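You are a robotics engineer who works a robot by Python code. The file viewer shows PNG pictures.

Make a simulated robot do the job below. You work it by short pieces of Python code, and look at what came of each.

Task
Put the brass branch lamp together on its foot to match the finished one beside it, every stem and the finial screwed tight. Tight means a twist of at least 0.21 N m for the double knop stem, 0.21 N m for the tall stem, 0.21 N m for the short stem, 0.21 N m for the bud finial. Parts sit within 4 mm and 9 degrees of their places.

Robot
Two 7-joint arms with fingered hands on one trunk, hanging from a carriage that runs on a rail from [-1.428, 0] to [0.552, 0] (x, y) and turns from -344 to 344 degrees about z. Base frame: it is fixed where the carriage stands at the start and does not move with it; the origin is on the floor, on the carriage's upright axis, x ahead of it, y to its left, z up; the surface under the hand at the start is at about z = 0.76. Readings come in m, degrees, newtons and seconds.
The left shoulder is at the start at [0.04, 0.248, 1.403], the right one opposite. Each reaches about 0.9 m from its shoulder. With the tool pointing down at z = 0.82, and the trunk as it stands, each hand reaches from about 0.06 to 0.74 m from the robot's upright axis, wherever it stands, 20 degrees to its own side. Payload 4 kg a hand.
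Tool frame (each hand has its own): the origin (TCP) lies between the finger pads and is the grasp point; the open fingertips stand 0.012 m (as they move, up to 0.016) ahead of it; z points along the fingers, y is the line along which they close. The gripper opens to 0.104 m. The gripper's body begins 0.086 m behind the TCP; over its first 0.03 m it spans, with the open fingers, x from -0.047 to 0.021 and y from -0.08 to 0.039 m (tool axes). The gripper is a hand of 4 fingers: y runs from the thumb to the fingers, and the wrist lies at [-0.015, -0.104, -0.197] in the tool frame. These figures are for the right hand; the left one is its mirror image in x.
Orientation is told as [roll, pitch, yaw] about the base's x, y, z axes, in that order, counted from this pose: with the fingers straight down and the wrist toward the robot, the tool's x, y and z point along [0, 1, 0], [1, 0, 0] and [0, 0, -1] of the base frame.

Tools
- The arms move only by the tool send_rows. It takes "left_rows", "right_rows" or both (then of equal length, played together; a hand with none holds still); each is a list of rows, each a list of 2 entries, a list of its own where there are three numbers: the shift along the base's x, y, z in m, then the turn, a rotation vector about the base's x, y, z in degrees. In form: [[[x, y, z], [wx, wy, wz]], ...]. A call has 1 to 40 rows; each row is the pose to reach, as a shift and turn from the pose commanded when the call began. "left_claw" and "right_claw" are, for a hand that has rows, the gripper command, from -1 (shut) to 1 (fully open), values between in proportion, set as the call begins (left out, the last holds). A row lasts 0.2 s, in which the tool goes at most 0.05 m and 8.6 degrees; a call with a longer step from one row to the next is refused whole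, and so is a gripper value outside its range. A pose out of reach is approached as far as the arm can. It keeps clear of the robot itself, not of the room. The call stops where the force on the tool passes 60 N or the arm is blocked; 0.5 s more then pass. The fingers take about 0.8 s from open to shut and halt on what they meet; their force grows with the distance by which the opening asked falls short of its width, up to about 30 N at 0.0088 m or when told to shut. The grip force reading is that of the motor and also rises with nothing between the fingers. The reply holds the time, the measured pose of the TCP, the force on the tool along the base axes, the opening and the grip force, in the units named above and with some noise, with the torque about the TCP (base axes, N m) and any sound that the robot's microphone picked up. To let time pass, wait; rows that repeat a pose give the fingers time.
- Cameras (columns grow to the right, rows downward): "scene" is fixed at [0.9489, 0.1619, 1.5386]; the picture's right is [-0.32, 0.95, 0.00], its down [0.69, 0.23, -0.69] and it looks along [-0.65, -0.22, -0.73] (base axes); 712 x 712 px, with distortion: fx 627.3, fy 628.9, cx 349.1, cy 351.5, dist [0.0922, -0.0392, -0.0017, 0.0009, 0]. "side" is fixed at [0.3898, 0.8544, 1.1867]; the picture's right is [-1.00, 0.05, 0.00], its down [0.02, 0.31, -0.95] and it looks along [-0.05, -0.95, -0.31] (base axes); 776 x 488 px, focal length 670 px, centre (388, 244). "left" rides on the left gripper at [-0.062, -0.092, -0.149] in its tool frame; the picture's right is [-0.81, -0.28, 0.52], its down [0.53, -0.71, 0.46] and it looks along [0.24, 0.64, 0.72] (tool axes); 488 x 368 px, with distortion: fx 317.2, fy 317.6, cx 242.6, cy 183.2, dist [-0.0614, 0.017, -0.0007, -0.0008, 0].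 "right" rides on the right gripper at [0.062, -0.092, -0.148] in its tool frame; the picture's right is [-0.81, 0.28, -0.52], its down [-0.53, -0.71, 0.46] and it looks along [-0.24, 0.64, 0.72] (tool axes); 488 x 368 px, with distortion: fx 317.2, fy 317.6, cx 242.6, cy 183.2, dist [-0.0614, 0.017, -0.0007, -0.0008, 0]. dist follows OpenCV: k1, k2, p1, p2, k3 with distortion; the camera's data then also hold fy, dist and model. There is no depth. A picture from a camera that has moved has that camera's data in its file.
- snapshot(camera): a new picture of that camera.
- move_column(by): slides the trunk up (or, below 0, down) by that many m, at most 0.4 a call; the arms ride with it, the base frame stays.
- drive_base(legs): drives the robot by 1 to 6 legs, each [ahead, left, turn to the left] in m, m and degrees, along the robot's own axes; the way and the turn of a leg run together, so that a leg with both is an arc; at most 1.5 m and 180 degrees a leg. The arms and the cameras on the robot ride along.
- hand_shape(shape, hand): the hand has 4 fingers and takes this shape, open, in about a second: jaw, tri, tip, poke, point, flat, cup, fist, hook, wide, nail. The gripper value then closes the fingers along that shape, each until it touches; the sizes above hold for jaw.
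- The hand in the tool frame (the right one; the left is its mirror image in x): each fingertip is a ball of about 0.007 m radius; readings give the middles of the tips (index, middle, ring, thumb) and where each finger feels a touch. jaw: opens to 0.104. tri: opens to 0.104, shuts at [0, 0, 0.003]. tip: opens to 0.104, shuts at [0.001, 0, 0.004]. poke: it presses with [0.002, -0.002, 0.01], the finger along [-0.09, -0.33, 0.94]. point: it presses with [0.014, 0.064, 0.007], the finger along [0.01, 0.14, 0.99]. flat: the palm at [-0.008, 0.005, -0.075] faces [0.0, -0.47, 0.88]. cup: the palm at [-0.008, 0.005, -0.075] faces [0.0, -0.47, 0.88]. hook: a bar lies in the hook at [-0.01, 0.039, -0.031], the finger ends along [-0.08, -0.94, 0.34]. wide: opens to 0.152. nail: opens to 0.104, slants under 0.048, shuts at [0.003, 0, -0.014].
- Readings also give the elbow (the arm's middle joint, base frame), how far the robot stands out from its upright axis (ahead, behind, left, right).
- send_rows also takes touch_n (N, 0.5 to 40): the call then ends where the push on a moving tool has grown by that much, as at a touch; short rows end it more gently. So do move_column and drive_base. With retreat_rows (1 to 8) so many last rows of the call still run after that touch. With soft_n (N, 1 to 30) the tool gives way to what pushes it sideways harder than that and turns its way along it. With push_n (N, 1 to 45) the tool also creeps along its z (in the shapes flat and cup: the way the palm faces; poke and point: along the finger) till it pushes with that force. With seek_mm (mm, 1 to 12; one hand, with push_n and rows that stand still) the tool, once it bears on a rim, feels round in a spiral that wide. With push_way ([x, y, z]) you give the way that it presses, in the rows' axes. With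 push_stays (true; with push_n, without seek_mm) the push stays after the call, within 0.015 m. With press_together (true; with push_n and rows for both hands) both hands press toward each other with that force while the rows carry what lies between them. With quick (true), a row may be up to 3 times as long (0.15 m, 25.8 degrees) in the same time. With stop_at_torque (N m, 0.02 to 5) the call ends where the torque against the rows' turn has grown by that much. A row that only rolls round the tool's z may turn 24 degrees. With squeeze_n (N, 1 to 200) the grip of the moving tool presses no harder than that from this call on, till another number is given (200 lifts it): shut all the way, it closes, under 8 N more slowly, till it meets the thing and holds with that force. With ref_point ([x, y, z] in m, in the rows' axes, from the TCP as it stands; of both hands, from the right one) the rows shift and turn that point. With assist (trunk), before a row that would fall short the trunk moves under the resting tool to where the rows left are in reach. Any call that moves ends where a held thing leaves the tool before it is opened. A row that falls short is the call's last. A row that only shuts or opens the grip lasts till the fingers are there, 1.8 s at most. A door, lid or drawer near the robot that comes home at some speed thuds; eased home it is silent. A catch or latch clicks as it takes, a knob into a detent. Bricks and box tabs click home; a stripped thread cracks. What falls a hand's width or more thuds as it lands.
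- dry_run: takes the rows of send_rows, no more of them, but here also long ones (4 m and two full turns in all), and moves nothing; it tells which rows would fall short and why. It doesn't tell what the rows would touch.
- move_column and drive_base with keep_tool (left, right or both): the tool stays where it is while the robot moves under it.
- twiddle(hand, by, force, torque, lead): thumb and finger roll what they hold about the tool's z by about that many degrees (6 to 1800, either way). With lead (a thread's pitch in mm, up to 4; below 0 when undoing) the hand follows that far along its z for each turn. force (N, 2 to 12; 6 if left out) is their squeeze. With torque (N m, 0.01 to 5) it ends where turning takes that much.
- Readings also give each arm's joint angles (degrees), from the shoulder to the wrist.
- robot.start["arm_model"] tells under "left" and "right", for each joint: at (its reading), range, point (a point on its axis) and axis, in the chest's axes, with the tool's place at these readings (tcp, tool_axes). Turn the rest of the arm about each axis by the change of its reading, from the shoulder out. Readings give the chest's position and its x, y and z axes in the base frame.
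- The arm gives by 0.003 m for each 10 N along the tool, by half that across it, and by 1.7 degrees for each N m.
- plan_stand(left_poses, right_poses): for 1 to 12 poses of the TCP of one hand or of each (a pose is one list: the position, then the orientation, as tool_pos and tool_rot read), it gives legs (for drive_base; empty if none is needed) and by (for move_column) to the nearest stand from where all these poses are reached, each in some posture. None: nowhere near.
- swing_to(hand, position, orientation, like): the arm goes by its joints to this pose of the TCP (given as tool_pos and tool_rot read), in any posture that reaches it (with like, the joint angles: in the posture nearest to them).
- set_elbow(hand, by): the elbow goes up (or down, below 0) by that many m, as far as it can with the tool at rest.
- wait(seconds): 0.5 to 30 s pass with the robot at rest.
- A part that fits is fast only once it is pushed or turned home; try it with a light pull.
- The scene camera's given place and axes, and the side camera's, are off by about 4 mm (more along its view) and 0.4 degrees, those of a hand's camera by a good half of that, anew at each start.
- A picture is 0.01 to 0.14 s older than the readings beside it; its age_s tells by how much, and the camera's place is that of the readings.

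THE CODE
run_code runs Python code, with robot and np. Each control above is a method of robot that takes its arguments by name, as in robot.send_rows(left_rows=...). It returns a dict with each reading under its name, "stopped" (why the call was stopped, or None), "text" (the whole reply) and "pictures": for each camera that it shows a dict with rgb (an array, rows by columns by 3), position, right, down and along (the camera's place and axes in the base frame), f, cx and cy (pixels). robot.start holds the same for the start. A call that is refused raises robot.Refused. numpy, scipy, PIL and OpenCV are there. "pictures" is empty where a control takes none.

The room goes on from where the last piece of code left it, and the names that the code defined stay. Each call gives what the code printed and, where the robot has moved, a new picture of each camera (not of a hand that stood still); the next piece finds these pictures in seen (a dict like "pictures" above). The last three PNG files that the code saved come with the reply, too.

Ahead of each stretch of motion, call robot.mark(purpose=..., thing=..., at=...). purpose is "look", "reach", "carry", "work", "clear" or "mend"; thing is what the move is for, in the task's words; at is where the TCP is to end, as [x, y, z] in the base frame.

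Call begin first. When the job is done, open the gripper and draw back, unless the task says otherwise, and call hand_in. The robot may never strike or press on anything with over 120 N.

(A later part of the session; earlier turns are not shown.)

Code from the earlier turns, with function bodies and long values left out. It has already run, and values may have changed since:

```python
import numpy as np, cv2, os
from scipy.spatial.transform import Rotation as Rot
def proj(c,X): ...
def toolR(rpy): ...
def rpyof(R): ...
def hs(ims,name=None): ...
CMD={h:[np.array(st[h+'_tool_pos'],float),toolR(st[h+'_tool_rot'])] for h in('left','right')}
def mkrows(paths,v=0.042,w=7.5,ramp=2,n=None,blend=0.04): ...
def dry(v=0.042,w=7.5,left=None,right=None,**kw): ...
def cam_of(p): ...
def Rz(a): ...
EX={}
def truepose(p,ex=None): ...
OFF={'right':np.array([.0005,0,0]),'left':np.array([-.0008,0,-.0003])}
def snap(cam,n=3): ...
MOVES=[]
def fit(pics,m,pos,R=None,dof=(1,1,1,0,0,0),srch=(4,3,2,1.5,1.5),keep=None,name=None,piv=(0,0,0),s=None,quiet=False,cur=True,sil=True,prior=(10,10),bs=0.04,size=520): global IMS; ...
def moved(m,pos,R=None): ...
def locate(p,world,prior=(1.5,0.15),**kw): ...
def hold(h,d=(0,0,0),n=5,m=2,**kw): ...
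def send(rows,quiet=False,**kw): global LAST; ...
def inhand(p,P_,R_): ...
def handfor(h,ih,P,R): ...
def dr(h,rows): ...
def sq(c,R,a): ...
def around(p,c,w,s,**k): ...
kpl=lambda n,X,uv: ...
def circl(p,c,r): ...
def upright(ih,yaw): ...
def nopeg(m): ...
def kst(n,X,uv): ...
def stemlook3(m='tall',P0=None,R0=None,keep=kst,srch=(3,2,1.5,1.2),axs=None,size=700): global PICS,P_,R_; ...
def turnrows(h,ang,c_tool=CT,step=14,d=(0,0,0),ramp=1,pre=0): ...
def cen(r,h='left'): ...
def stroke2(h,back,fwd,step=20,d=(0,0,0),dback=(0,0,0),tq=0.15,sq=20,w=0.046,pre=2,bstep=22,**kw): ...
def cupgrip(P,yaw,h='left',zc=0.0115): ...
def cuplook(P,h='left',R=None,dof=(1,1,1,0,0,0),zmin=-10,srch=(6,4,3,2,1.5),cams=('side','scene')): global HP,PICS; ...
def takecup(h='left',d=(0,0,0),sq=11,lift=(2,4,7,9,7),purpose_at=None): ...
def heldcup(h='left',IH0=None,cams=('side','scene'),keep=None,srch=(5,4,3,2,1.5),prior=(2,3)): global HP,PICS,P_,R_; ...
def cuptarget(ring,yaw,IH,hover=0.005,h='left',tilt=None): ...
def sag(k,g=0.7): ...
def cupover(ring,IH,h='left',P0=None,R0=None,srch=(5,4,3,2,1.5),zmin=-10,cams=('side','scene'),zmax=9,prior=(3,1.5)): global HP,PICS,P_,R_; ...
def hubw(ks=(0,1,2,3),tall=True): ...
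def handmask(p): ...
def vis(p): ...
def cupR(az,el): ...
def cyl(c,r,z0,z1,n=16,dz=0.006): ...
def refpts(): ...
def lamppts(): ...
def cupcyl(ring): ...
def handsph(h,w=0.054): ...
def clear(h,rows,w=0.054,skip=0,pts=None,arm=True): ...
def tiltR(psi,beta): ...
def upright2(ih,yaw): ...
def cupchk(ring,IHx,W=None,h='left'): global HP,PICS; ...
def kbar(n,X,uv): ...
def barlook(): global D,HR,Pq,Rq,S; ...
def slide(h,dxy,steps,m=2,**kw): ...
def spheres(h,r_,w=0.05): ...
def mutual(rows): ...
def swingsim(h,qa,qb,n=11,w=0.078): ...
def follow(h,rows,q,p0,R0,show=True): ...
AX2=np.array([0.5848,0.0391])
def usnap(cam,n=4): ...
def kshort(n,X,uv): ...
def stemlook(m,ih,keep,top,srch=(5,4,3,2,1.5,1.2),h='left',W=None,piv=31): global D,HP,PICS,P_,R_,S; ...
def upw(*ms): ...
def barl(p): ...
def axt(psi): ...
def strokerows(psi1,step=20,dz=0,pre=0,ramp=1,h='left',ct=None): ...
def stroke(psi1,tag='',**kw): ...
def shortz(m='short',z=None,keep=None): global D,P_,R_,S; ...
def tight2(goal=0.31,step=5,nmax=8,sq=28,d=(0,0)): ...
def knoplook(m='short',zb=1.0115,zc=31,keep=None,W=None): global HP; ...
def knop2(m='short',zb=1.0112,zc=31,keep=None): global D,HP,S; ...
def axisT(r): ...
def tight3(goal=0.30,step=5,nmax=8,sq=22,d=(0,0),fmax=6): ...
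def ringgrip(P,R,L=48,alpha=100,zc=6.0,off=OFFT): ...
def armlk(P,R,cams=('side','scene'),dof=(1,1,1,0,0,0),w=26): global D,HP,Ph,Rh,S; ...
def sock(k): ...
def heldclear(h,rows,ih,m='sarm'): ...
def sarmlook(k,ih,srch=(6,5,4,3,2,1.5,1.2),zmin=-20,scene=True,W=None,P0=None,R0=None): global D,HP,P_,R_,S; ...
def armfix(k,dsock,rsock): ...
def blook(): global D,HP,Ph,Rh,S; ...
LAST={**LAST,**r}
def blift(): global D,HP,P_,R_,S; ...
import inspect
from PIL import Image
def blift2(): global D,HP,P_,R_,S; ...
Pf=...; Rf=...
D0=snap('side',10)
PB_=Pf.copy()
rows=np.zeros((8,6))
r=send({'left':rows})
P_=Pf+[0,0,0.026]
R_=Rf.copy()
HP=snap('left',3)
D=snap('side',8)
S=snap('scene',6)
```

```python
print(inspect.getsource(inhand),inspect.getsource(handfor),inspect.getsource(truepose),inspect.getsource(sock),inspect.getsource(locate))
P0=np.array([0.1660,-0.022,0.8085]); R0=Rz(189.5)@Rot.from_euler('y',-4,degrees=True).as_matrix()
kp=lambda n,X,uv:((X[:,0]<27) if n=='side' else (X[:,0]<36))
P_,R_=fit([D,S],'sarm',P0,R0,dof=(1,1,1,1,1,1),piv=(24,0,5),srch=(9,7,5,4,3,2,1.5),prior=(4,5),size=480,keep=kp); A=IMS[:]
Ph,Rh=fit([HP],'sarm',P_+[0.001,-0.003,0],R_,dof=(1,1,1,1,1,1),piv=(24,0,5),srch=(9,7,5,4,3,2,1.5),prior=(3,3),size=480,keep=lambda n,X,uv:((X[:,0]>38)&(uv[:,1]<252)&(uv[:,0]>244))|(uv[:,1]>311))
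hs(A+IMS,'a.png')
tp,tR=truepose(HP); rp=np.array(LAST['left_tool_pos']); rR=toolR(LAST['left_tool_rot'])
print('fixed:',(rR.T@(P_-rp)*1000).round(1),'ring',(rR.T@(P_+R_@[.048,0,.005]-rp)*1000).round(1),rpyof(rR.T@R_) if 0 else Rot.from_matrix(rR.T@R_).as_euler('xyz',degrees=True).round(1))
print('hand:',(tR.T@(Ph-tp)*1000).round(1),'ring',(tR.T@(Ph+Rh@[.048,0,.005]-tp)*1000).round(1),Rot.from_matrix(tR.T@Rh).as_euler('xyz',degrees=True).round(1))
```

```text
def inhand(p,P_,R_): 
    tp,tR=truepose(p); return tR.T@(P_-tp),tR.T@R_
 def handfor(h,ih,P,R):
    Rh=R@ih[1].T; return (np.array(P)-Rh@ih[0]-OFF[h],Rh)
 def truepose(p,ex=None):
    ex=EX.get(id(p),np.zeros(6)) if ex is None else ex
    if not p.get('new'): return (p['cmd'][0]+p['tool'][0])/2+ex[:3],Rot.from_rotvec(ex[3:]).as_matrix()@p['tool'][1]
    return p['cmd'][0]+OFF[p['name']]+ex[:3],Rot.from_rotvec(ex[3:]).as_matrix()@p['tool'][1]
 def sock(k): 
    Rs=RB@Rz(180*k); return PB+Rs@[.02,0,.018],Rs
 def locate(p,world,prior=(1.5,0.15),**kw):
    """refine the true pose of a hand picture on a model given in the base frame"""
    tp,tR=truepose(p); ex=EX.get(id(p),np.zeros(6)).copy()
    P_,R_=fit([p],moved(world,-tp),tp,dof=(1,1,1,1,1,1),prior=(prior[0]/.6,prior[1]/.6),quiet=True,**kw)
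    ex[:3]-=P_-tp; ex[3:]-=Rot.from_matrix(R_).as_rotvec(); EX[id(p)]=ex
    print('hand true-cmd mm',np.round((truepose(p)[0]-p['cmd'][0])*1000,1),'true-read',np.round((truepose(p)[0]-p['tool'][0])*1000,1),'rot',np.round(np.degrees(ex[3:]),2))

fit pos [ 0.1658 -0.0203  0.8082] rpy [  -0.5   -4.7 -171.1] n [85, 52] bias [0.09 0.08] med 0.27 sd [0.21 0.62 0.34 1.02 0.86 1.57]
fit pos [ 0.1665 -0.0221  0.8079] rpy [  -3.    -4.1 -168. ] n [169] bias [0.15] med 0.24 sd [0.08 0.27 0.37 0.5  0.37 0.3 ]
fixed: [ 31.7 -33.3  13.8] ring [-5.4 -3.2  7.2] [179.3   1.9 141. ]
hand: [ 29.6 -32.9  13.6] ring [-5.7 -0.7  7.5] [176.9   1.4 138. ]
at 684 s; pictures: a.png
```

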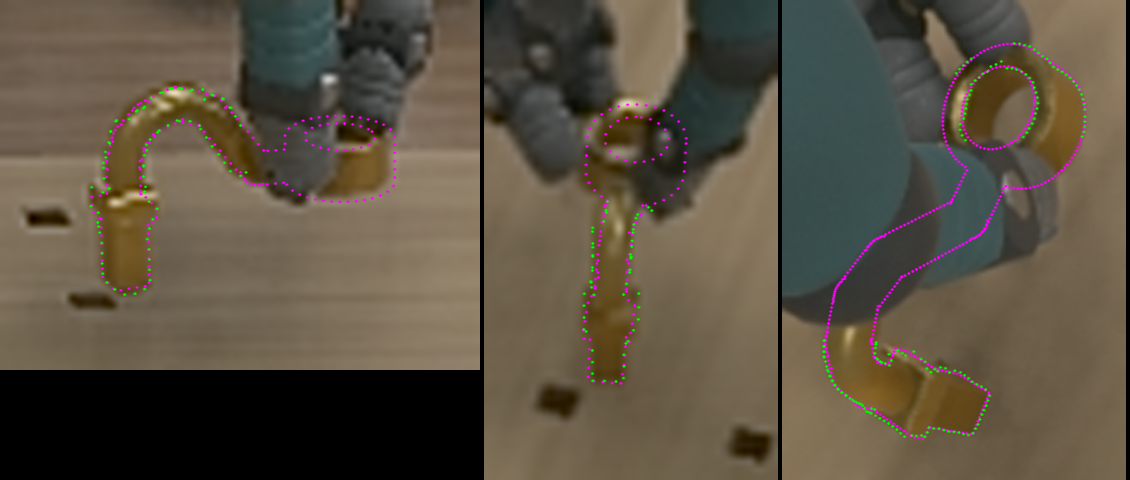

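```python
kp3=lambda n,X,uv:((X[:,0]<27) if n=='side' else (X[:,0]<36) if n=='scene' else ((X[:,0]>38)&(uv[:,1]<252)&(uv[:,0]>244))|(uv[:,1]>311))
EX[id(HP)]=np.r_[np.array(LAST['left_tool_pos'])-(CMD['left'][0]+OFF['left'])+[0.0012,0.0,0.0003],0,0,0]
P_,R_=fit([HP,D,S],'sarm',Ph,Rh,dof=(1,1,1,1,1,1),piv=(24,0,5),srch=(9,7,5,4,3,2,1.5),prior=(3,3),size=480,keep=kp3)
hs(IMS,'a.png')
IHB=inhand(HP,P_,R_); print((IHB[0]*1000).round(1),((IHB[0]+IHB[1]@[.048,0,.005])*1000).round(1),Rot.from_matrix(IHB[1]).as_euler('xyz',degrees=True).round(1))
for pre,rows,kw,r in MOVES[-22:-12]:
    for h in rows:
        print(h,len(rows[h]),'from',pre[h][0].round(4),'last',(rows[h][-1]*[1000,1000,1000,1,1,1]).round(1),kw,'->',(r['stopped'] or '')[:10],r[h+'_tool_pos'],r[h+'_tool_rot'],'F',r[h+'_force'])
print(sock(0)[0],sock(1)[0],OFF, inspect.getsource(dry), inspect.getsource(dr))
```

```text
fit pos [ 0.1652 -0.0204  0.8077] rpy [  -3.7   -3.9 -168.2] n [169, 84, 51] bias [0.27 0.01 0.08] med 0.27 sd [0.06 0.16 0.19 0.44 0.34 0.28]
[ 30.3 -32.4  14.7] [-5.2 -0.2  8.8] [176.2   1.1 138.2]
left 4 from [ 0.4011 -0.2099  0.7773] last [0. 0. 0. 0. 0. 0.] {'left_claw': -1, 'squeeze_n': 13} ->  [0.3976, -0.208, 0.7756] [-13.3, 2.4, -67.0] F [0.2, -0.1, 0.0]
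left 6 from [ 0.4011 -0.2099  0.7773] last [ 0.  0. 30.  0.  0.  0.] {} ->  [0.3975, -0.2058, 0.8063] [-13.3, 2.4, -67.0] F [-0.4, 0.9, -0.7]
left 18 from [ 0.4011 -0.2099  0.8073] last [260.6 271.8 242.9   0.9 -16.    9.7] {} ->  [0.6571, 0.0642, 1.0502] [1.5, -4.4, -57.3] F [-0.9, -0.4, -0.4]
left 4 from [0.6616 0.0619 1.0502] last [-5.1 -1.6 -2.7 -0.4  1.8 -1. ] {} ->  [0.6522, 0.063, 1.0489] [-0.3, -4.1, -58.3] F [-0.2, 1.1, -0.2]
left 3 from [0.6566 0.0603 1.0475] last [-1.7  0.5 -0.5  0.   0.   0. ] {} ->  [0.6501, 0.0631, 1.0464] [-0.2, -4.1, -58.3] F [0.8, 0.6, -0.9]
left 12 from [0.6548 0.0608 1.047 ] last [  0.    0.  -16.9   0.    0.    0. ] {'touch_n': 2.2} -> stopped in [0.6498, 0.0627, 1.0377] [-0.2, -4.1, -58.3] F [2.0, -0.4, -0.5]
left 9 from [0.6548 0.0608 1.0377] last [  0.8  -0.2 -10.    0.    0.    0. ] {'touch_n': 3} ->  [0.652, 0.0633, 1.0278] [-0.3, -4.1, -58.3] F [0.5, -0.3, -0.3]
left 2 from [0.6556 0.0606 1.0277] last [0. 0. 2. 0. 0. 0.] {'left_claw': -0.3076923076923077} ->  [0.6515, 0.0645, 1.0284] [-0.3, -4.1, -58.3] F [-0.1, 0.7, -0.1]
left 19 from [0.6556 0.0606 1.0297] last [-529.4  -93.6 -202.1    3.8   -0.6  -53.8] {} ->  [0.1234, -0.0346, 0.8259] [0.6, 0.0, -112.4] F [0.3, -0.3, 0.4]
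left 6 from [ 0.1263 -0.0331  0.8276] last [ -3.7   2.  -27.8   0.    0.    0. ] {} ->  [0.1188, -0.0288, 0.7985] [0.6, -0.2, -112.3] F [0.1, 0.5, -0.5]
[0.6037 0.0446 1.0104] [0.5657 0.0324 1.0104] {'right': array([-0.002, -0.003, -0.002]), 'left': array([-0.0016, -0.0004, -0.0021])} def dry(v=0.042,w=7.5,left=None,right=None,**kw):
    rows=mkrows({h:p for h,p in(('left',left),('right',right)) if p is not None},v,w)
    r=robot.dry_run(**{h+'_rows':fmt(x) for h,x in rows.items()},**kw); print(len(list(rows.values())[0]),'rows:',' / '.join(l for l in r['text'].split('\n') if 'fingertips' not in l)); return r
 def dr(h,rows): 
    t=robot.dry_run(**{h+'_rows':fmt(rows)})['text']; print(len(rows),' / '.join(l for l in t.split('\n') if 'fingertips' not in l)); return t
at 684 s; pictures: a.png
```

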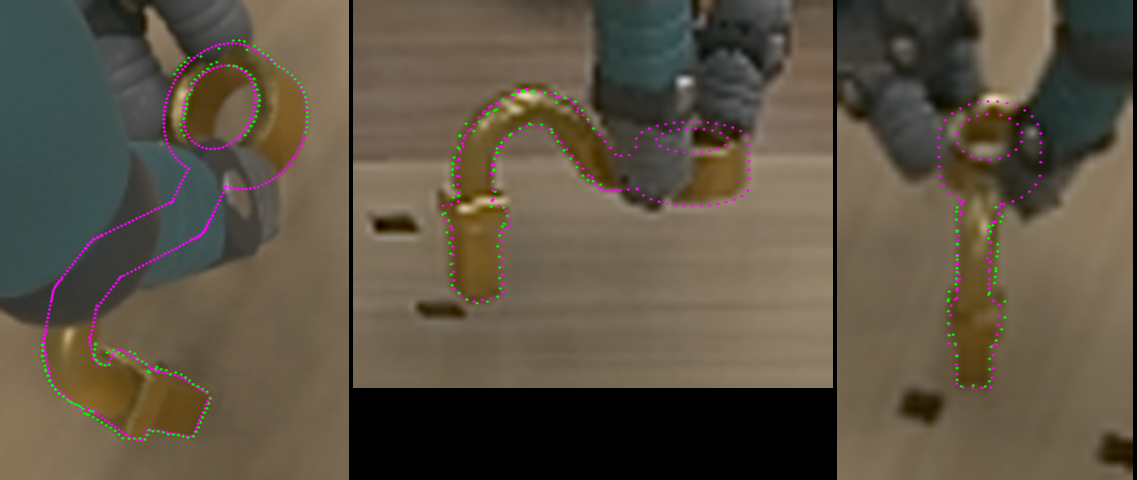

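```python
IHB=(np.array([30.4,-32.5,13.8])/1000,Rot.from_euler('xyz',[176.8,2.0,138.5],degrees=True).as_matrix())
OFF['left']=np.array([-0.0042,0.0015,-0.002])
s1,Rs1=sock(1)
def armpose(out,up): return handfor('left',IHB,s1+Rs1@[out/1000,0,0]+[0,0,.015+.0013+up/1000],Rs1)
hov=armpose(5,5.5); pre=armpose(45,16)
print(hov[0].round(4),rpyof(hov[1]))
p0=CMD['left'][0]
path=[(p0+[0.02,0.002,0.06],CMD['left'][1]),(pre[0]+[-0.08,-0.015,0.0],pre[1]),pre,hov]
rows=mkrows({'left':path},0.04,7,ramp=3,blend=0.05)['left']
dr('left',rows); clear('left',rows,w=0.02); heldclear('left',rows,IHB)
print((np.diff(np.vstack([np.zeros(6),rows]),axis=0)[:,:3]*1000).round())
```

```text
[0.5236 0.0123 1.0467] [   3.6176   -1.0726 -113.678 ]
16 every row is in reach
lamp [245 245 244 234 219 208 195 172 150 136 126 117  83  57  40  31] 
  by [40 40 40 35 35 35 23 19 19 19 19 19 19 19 23 23] 
 ref 185.0 wall 349.0 q [ 40.  47. -49.  97.  90. -72. -64.]
held [322 311 293 264 231 200 170 140 116 102  96  87  51  24  10   7]
[[ 3.  0.  9.]
 [ 7.  1. 18.]
 [14.  1. 25.]
 [26.  2. 27.]
 [31.  2. 21.]
 [31.  2. 21.]
 [31.  2. 21.]
 [31.  2. 21.]
 [31.  2. 21.]
 [31.  2. 21.]
 [33.  3. 18.]
 [36.  5.  9.]
 [37.  7. -0.]
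 [27.  7. -3.]
 [18.  5. -4.]
 [ 9.  3. -2.]]
at 684 s; pictures: scene, side
```

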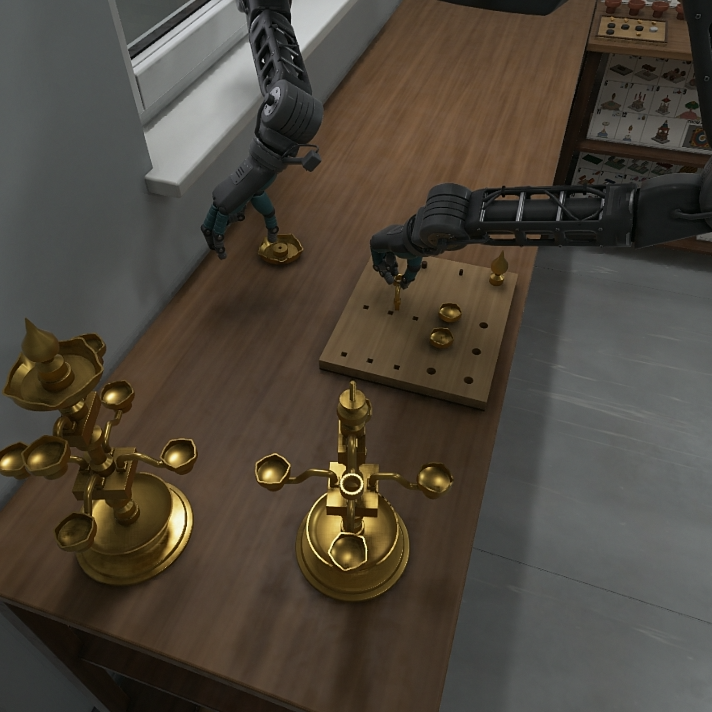

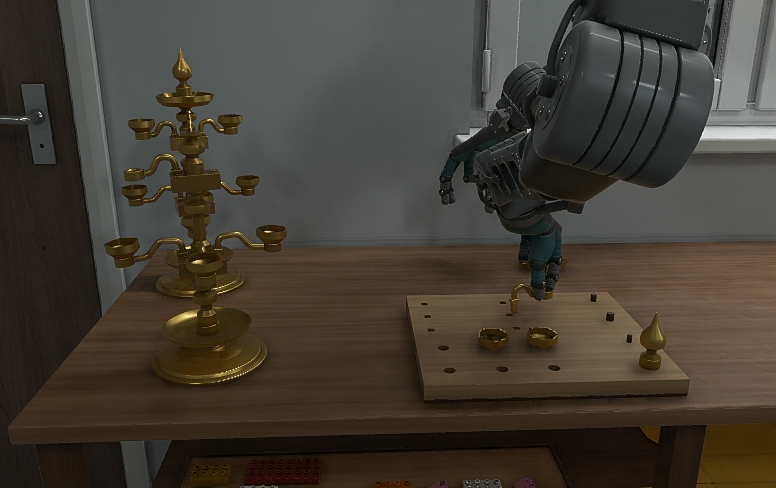

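```python
hov=armpose(6,6.0)
path[-1]=hov
rows=mkrows({'left':path},0.04,7,ramp=3,blend=0.05)['left']
robot.mark(purpose='carry',thing='second short arm',at=[0.521,0.012,1.045])
r=send({'left':rows},left_claw=-1,squeeze_n=12); print(cen(r))
def sarmlook2(k,ih,P0=None,R0=None,srch=(8,6,5,4,3,2,1.5,1.2),loc=True):
    global HP,D,S,P_,R_
    ex=EX.get(id(HP),np.zeros(6)).copy() if np.linalg.norm(HP['cmd'][0]-CMD['left'][0])<0.03 else np.zeros(6)
    HP=snap('left',3); EX[id(HP)]=ex; D=usnap('side',6); S=usnap('scene',4)
    A=[]
    if loc:
        locate(HP,upw(moved('short',np.r_[AX2+[0.0004,0],1.011])),prior=(3,0.3),srch=(8,6,5,4,3,2,1.5),size=450,keep=vis(HP)); A=IMS[:1]
    tp,tR=truepose(HP); s,Rs=sock(k)
    if P0 is None: P0=tp+tR@ih[0]; R0=tR@ih[1]
    print('by IH: tip',(Rs.T@(P0+R0@[0,0,-.015]-s)*1000).round(1),Rot.from_matrix(Rs.T@R0).as_euler('xyz',degrees=True).round(1))
    kp=lambda n,X,uv:((X[:,0]<25) if n=='side' else (X[:,0]<36) if n=='scene' else ((X[:,0]>38)&(uv[:,1]<252)&(uv[:,0]>244))|(uv[:,1]>311))
    P_,R_=fit([HP,D],'sarm',P0,R0,dof=(1,1,1,1,1,1),piv=(24,0,5),srch=srch,prior=(2,3),size=480,keep=kp,quiet=True)
    print('peg tip in socket frame',(Rs.T@(P_+R_@[0,0,-.015]-s)*1000).round(2),'tilt/yaw',Rot.from_matrix(Rs.T@R_).as_euler('xyz',degrees=True).round(1))
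    hs(A+IMS,'a.png')
    hs([around(p,s+[0,0,.006],w,520/(2*w),gain=1.6,lines=[proj(cam_of(p),sq(s,Rs,.0086)),proj(cam_of(p),sq(P_+R_@[0,0,-.015],R_,.0074))]) for p,w in((HP,40),(D,18),(S,26))],'b.png')
sarmlook2(1,IHB)
```

```text
t 687.7 stopped: None
  left pos [0.5193, 0.0128, 1.0441] rot [4.1, -1.3, -113.3] d(mm) [-3.3  0.8 -3.1] F [-0.2, -1.0, 0.1] T [0.01, 0.01, 0.0] w 0.0106 ff 12.0
    q [40.0, 47.4, -49.1, 97.9, 90.6, -71.3, -63.9] elbow [0.3409, 0.3868, 1.2297] tips [[-0.0084, 0.0126, 0.0047], [0.0085, 0.0072, 0.0028], [0.0256, -0.0037, -0.0661], [0.0005, -0.0156, 0.002]]
  | left_touch: [[-0.0079, 0.0081, 0.0039], [0.0062, 0.0034, 0.0028], -, [-0.0009, -0.0105, 0.0027]]
[[-3.  -0.7 10.1]
 [-3.6 -1.4 14.8]]
hand true-cmd mm [-5.   2.4 -2.6] true-read [-1.7  1.6  0.5] rot [-0.6  -0.28  0.1 ]
by IH: tip [ 6.4 -0.9  6.9] [1.1 0.3 0.5]
peg tip in socket frame [5.63 2.65 3.72] tilt/yaw [-0.9 -0.7 -4.3]
at 688 s; pictures: scene, left, side, a.png, b.png
```

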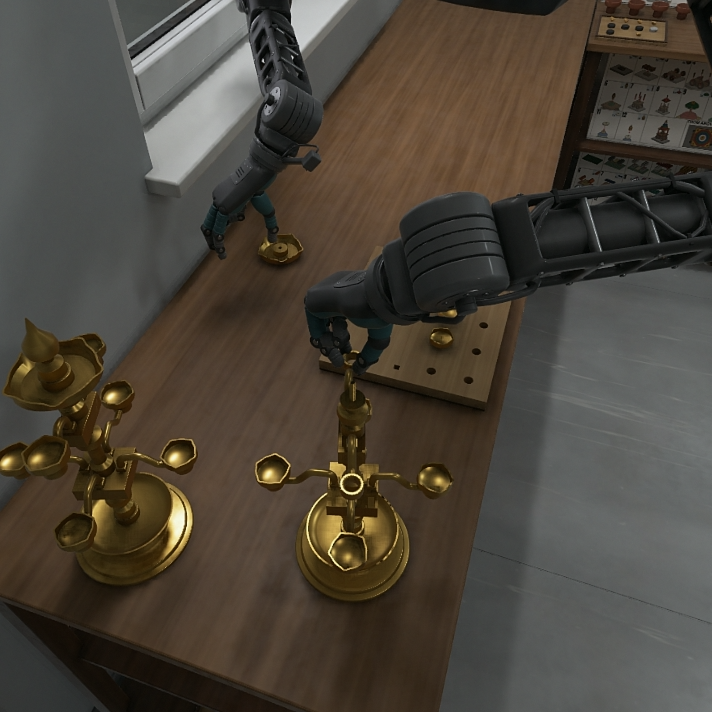

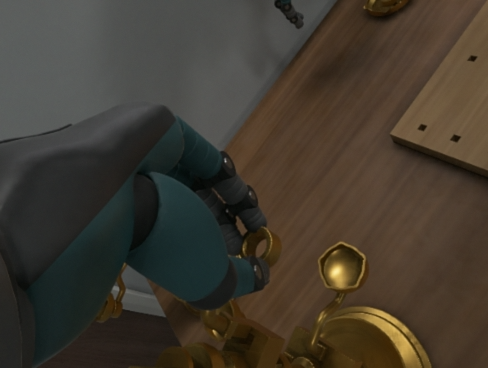

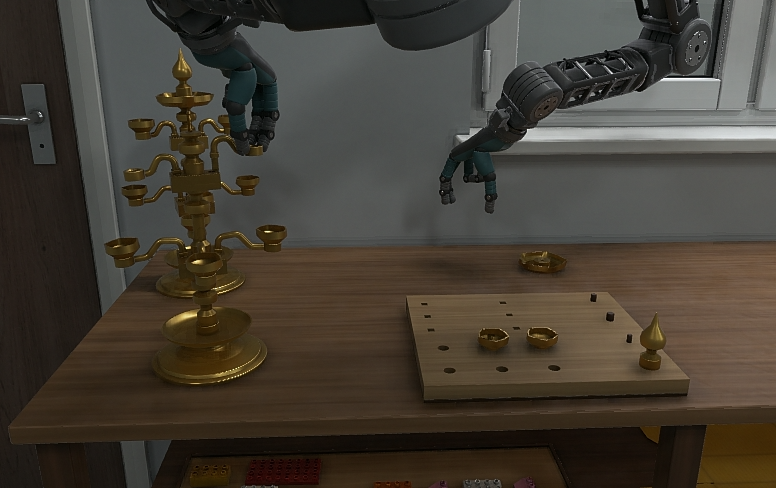

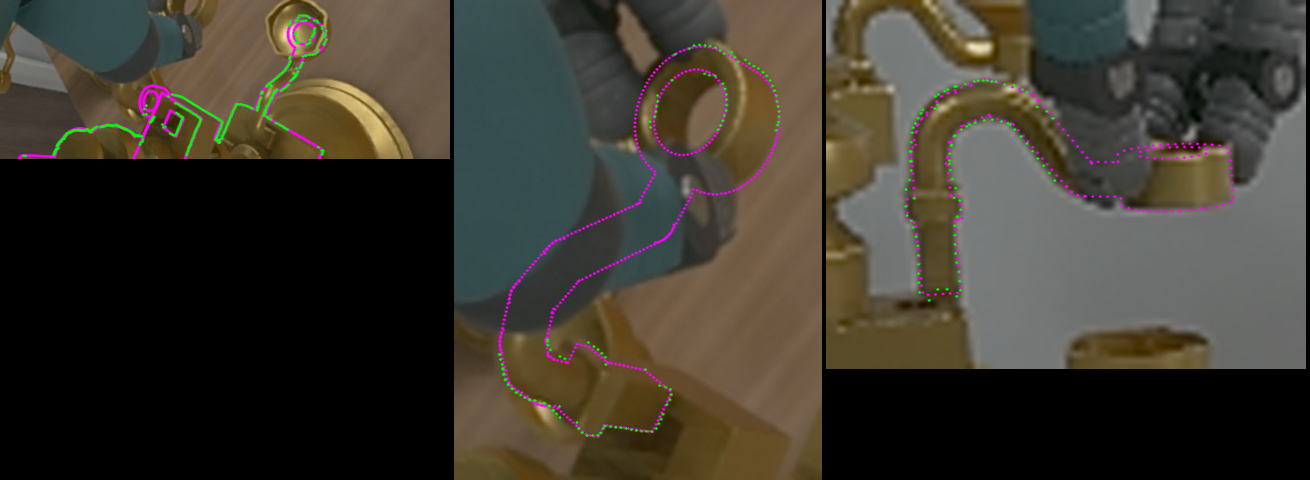

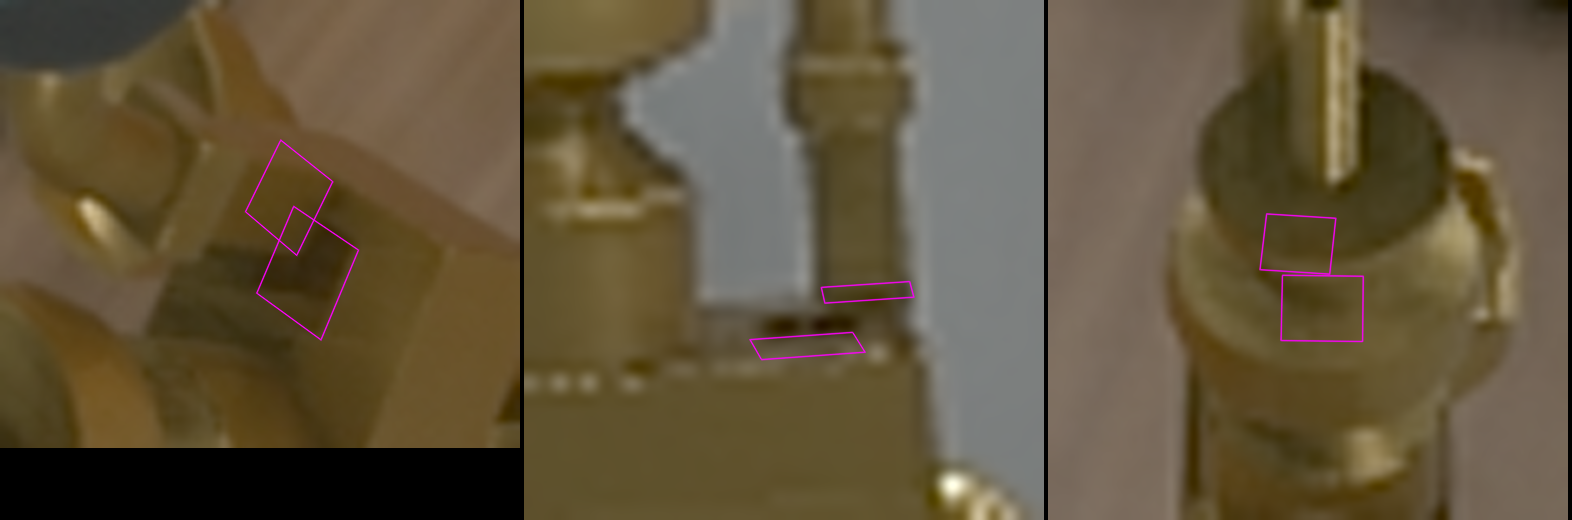

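```python
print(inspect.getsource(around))
HPb=snap('left',12); EX[id(HPb)]=EX[id(HP)].copy()
s,Rs=sock(1)
def enh(p,pt,w,sc,lines=(),lo=2,hi=98):
    import cv2
    uv=proj(cam_of(p),np.array([pt]))[0]; im=np.asarray(p['rgb'],np.float32)
    Mx=np.array([[1/sc,0,uv[0]-w],[0,1/sc,uv[1]-w]]); n=int(2*w*sc)
    o=cv2.warpAffine(im,Mx,(n,n),flags=cv2.INTER_CUBIC|cv2.WARP_INVERSE_MAP,borderMode=cv2.BORDER_REPLICATE)
    a,b=np.percentile(o,lo),np.percentile(o,hi); o=np.clip((o-a)/(b-a),0,1)**0.8*255; o=np.ascontiguousarray(o.astype(np.uint8))
    for L in lines:
        q=((np.asarray(L)-[uv[0]-w,uv[1]-w])*sc*16).round().astype(np.int32); cv2.polylines(o,[q],True,(255,0,255),1,cv2.LINE_AA,4)
    return Image.fromarray(o)
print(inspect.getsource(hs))
L=[proj(cam_of(HPb),sq(s,Rs,.0086)),proj(cam_of(HPb),sq(s+[0,0,.0013],Rs,.0086))]
hs([enh(HPb,s+[0,0,.003],32,10),enh(HPb,s+[0,0,.003],32,10,L)],'b.png')
```

```text
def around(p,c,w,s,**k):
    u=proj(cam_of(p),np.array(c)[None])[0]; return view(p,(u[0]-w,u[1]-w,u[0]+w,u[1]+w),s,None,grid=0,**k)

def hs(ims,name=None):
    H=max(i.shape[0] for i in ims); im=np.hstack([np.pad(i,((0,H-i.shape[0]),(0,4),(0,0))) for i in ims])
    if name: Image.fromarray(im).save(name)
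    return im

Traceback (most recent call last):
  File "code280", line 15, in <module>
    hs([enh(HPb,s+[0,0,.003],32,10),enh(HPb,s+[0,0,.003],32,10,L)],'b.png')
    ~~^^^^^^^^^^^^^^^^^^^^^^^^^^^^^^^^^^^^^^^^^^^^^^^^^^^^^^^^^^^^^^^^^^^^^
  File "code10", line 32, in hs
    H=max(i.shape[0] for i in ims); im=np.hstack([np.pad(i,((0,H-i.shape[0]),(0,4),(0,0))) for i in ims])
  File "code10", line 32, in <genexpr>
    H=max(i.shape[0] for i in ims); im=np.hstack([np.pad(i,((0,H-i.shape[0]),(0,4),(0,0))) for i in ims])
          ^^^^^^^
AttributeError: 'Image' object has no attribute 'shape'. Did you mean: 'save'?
at 688 s; pictures: none, as the robot has not moved
```

```python
_enh=enh
enh=lambda *a,**k: np.array(_enh(*a,**k))
hs([enh(HPb,s+[0,0,.003],32,10),enh(HPb,s+[0,0,.003],32,10,L)],'b.png')
```

```text
at 688 s; pictures: b.png
```

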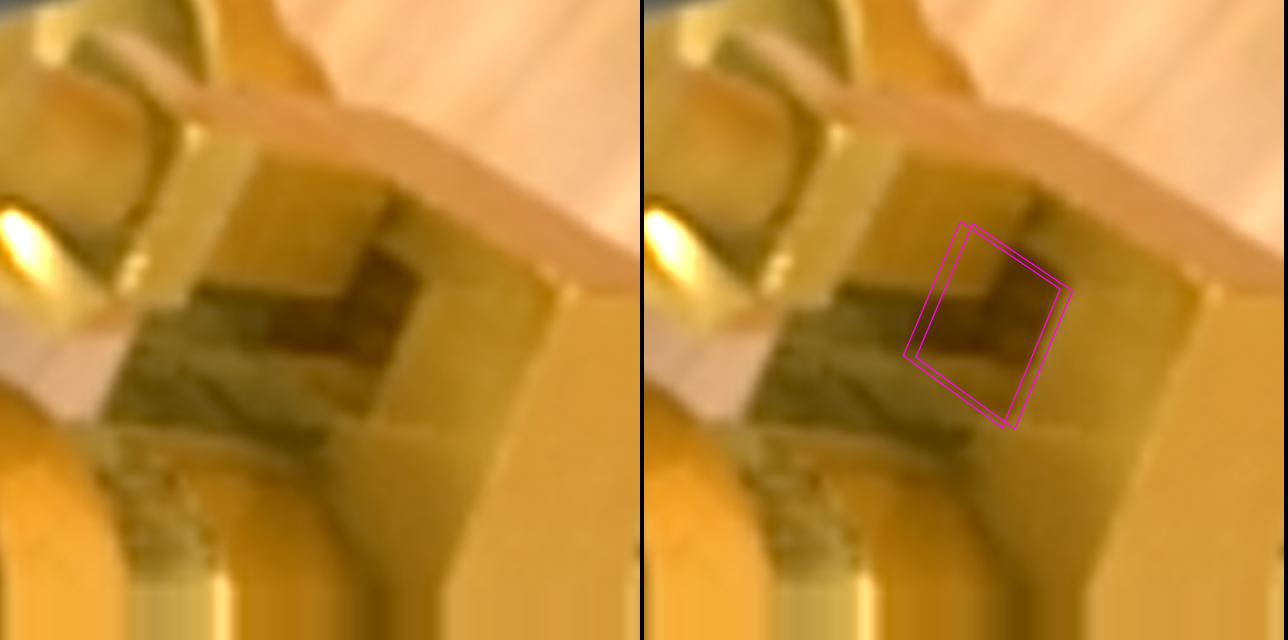

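```python
IHB=inhand(HP,P_,R_)
r=armfix(1,(-4.7,-2.4,0.8),(0.9,0.7,4.2))
sarmlook2(1,IHB)
hs([enh(HP,s+[0,0,.003],32,8,[proj(cam_of(HP),sq(s+[0,0,.0013],Rs,.0086)),proj(cam_of(HP),sq(P_+R_@[0,0,-.015],R_,.0074))]),enh(D,s+[0,0,.006],16,16)],'b.png')
```

```text
t 688.9 pos [0.523, 0.0155, 1.0456] yaw -108.9 F [-0.1, -0.1, 0.0] T [-0.01, 0.0, -0.03] w 0.0115 ff 12.6  []
hand true-cmd mm [-4.9  3.  -3.6] true-read [-1.   0.4 -1.8] rot [-0.79 -0.23  0.93]
by IH: tip [ 0.8 -0.9  3.3] [ 0.4 -0.2  0.9]
peg tip in socket frame [ 1.25 -3.03  3.26] tilt/yaw [ 2.1 -0.8  4. ]
at 689 s; pictures: scene, left, side, a.png, b.png
```

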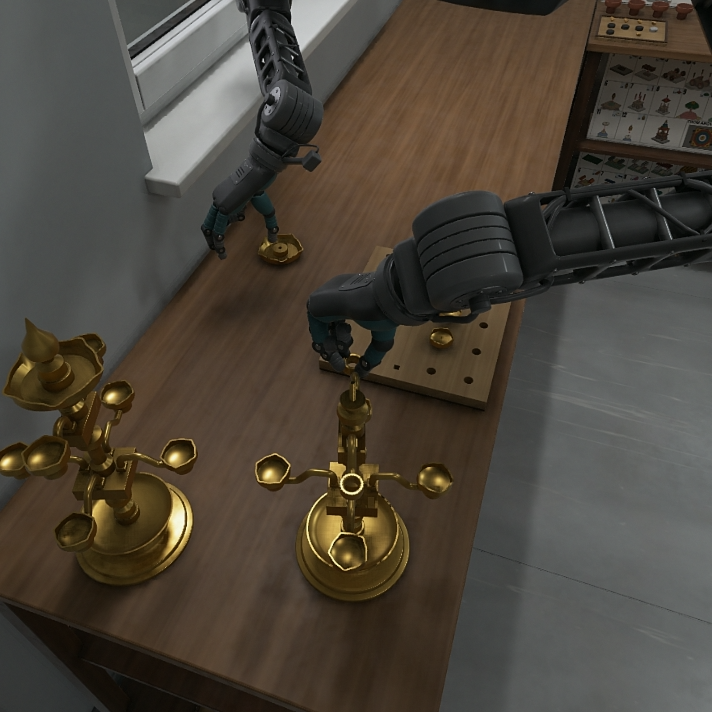

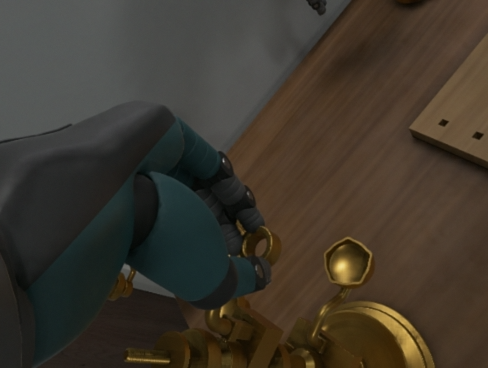

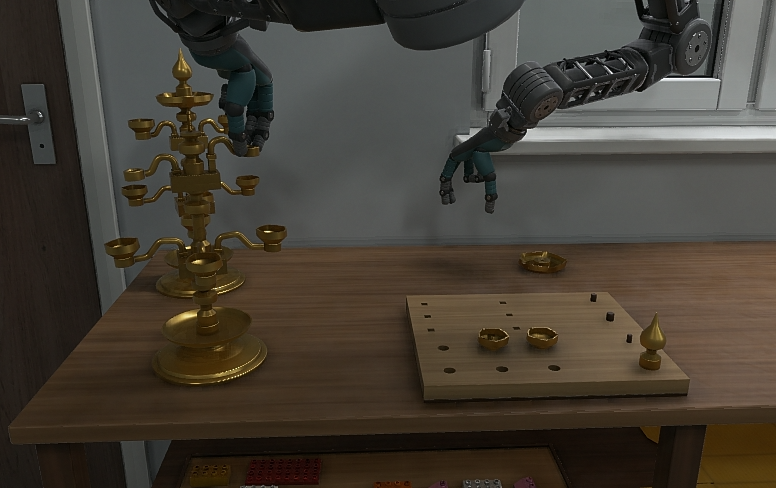

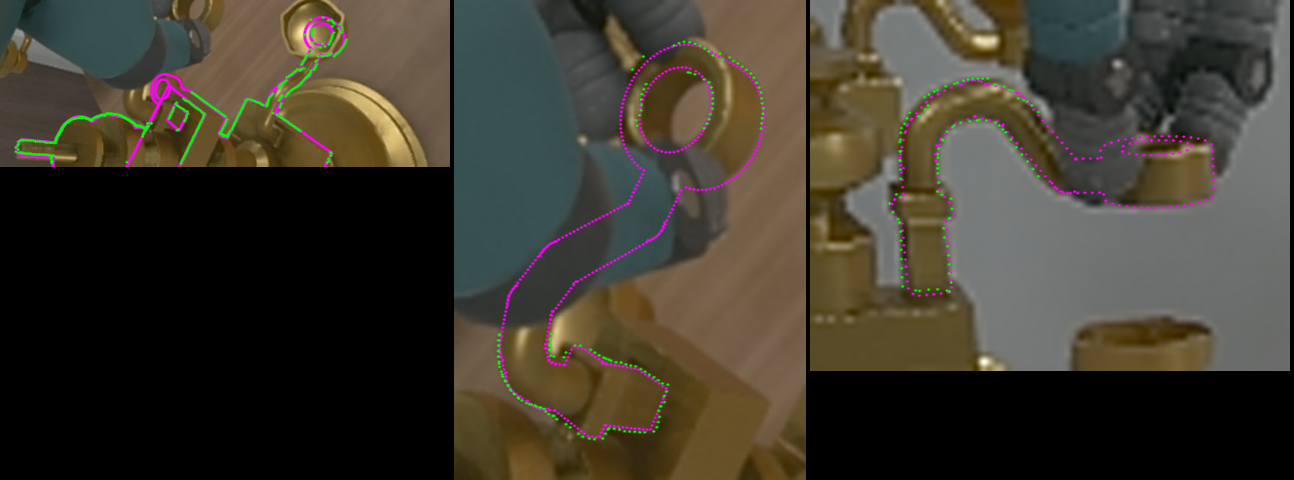

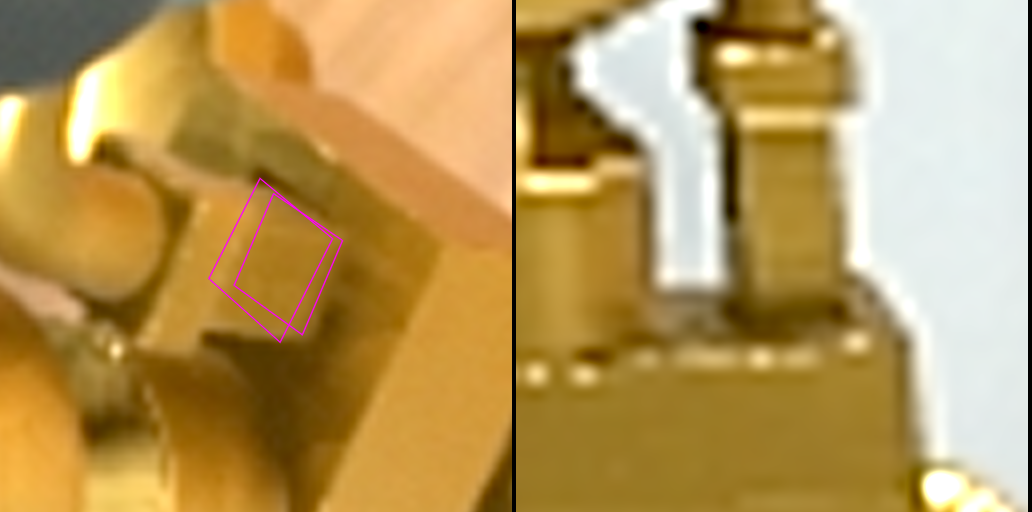

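```python
HPc=snap('left',12); EX[id(HPc)]=EX[id(HP)].copy()
def enh2(p,box,sc,lo=2,hi=98,lines=()):
    import cv2
    im=np.asarray(p['rgb'],np.float32); x0,y0,x1,y1=box
    Mx=np.array([[1/sc,0,x0],[0,1/sc,y0]]); o=cv2.warpAffine(im,Mx,(int((x1-x0)*sc),int((y1-y0)*sc)),flags=cv2.INTER_CUBIC|cv2.WARP_INVERSE_MAP,borderMode=cv2.BORDER_REPLICATE)
    a,b=np.percentile(o,lo),np.percentile(o,hi); o=np.ascontiguousarray((np.clip((o-a)/(b-a),0,1)**0.8*255).astype(np.uint8))
    for L in lines:
        q=((np.asarray(L)-[x0,y0])*sc*16).round().astype(np.int32); cv2.polylines(o,[q],True,(255,0,255),1,cv2.LINE_AA,4)
    return o
hs([enh2(p,(195,215,295,365),6) for p in(HPb,HPc)],'b.png')
hs([enh2(HPc,(205,300,285,366),10),enh2(HPc,(205,300,285,366),10,lines=[proj(cam_of(HPc),sq(s+[0,0,.0013],Rs,.0086))])],'a.png')
print(LAST['left_fingertips'],LAST['left_touch'])
```

```text
[[-0.008, 0.0127, 0.0037], [0.0085, 0.0072, 0.0028], [0.0256, -0.0037, -0.0661], [0.0007, -0.0156, 0.0033]] [[-0.0065, 0.0091, 0.004], [0.0061, 0.0028, 0.0031], None, [-0.0008, -0.011, 0.0023]]
at 689 s; pictures: b.png, a.png
```

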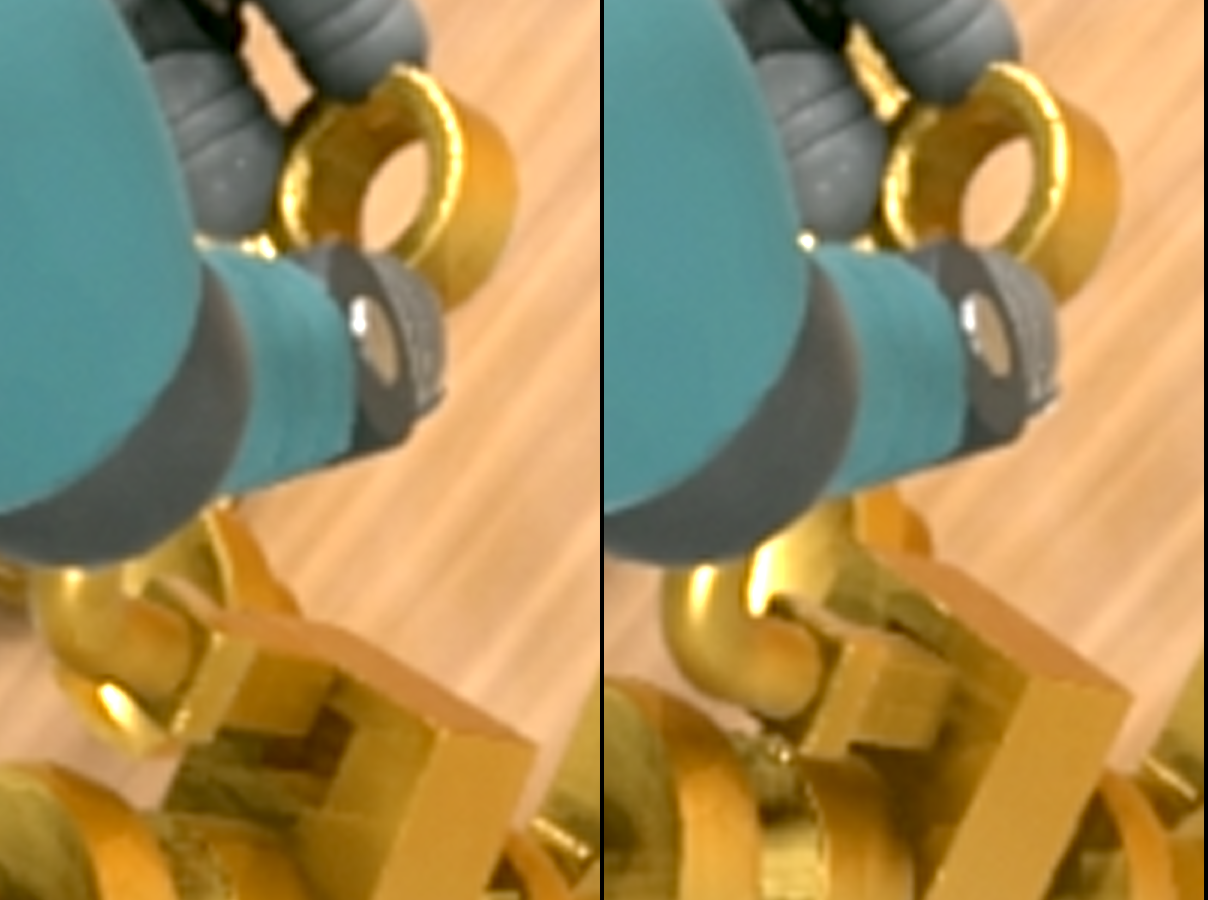

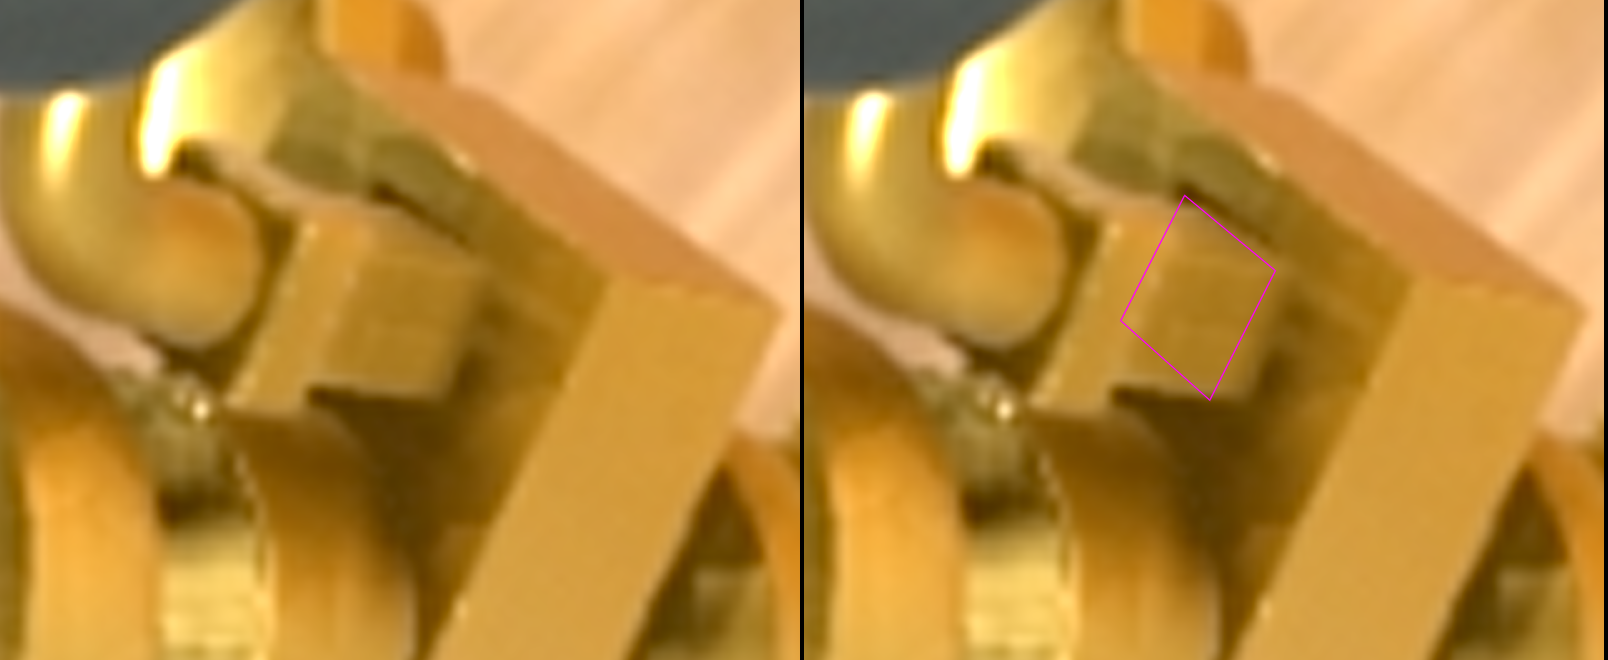

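```python
import time
ims=[]
for i in range(4):
    p=snap('left',2); ims.append(enh2(p,(205,300,265,350),6)); time.sleep(0.6)
hs(ims,'b.png')
```

```text
at 689 s; pictures: b.png
```

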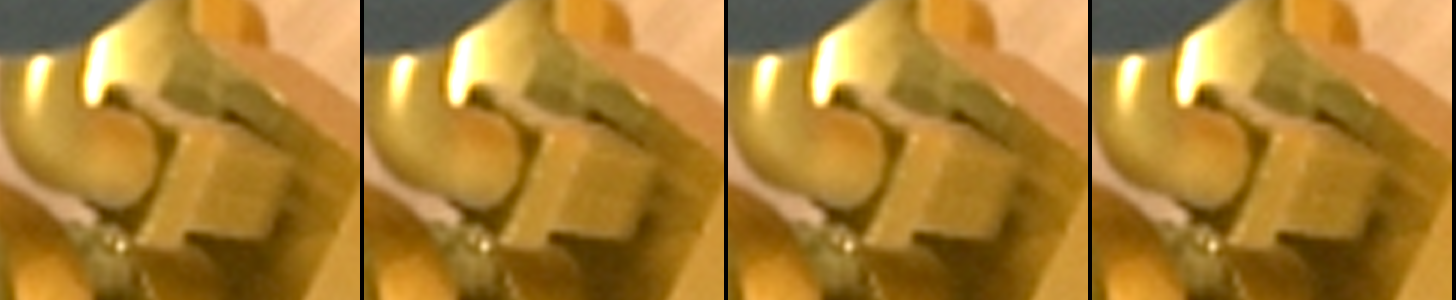

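```python
IHB=inhand(HP,P_,R_)
r=armfix(1,(-0.6,2.5,0.3),(-1.5,0.6,-3.4))
sarmlook2(1,IHB)
hs([enh2(HP,(205,300,285,366),8),enh2(HP,(205,300,285,366),8,lines=[proj(cam_of(HP),sq(s+[0,0,.0013],Rs,.0086))]),enh(D,s+[0,0,.006],16,16)],'b.png')
```

```text
t 690.0 pos [0.5225, 0.0151, 1.0457] yaw -112.3 F [0.0, 0.6, -1.4] T [0.01, 0.07, -0.03] w 0.0115 ff 11.9  []
hand true-cmd mm [-5.8  2.1 -1.7] true-read [-1.1 -0.6 -0.2] rot [-0.8  -0.35  1.27]
by IH: tip [ 1.8 -0.3  5.4] [ 0.6 -0.3  1. ]
peg tip in socket frame [ 2.36 -0.93  4.53] tilt/yaw [-0.8 -1.6  1.5]
at 691 s; pictures: scene, left, side, a.png, b.png
```

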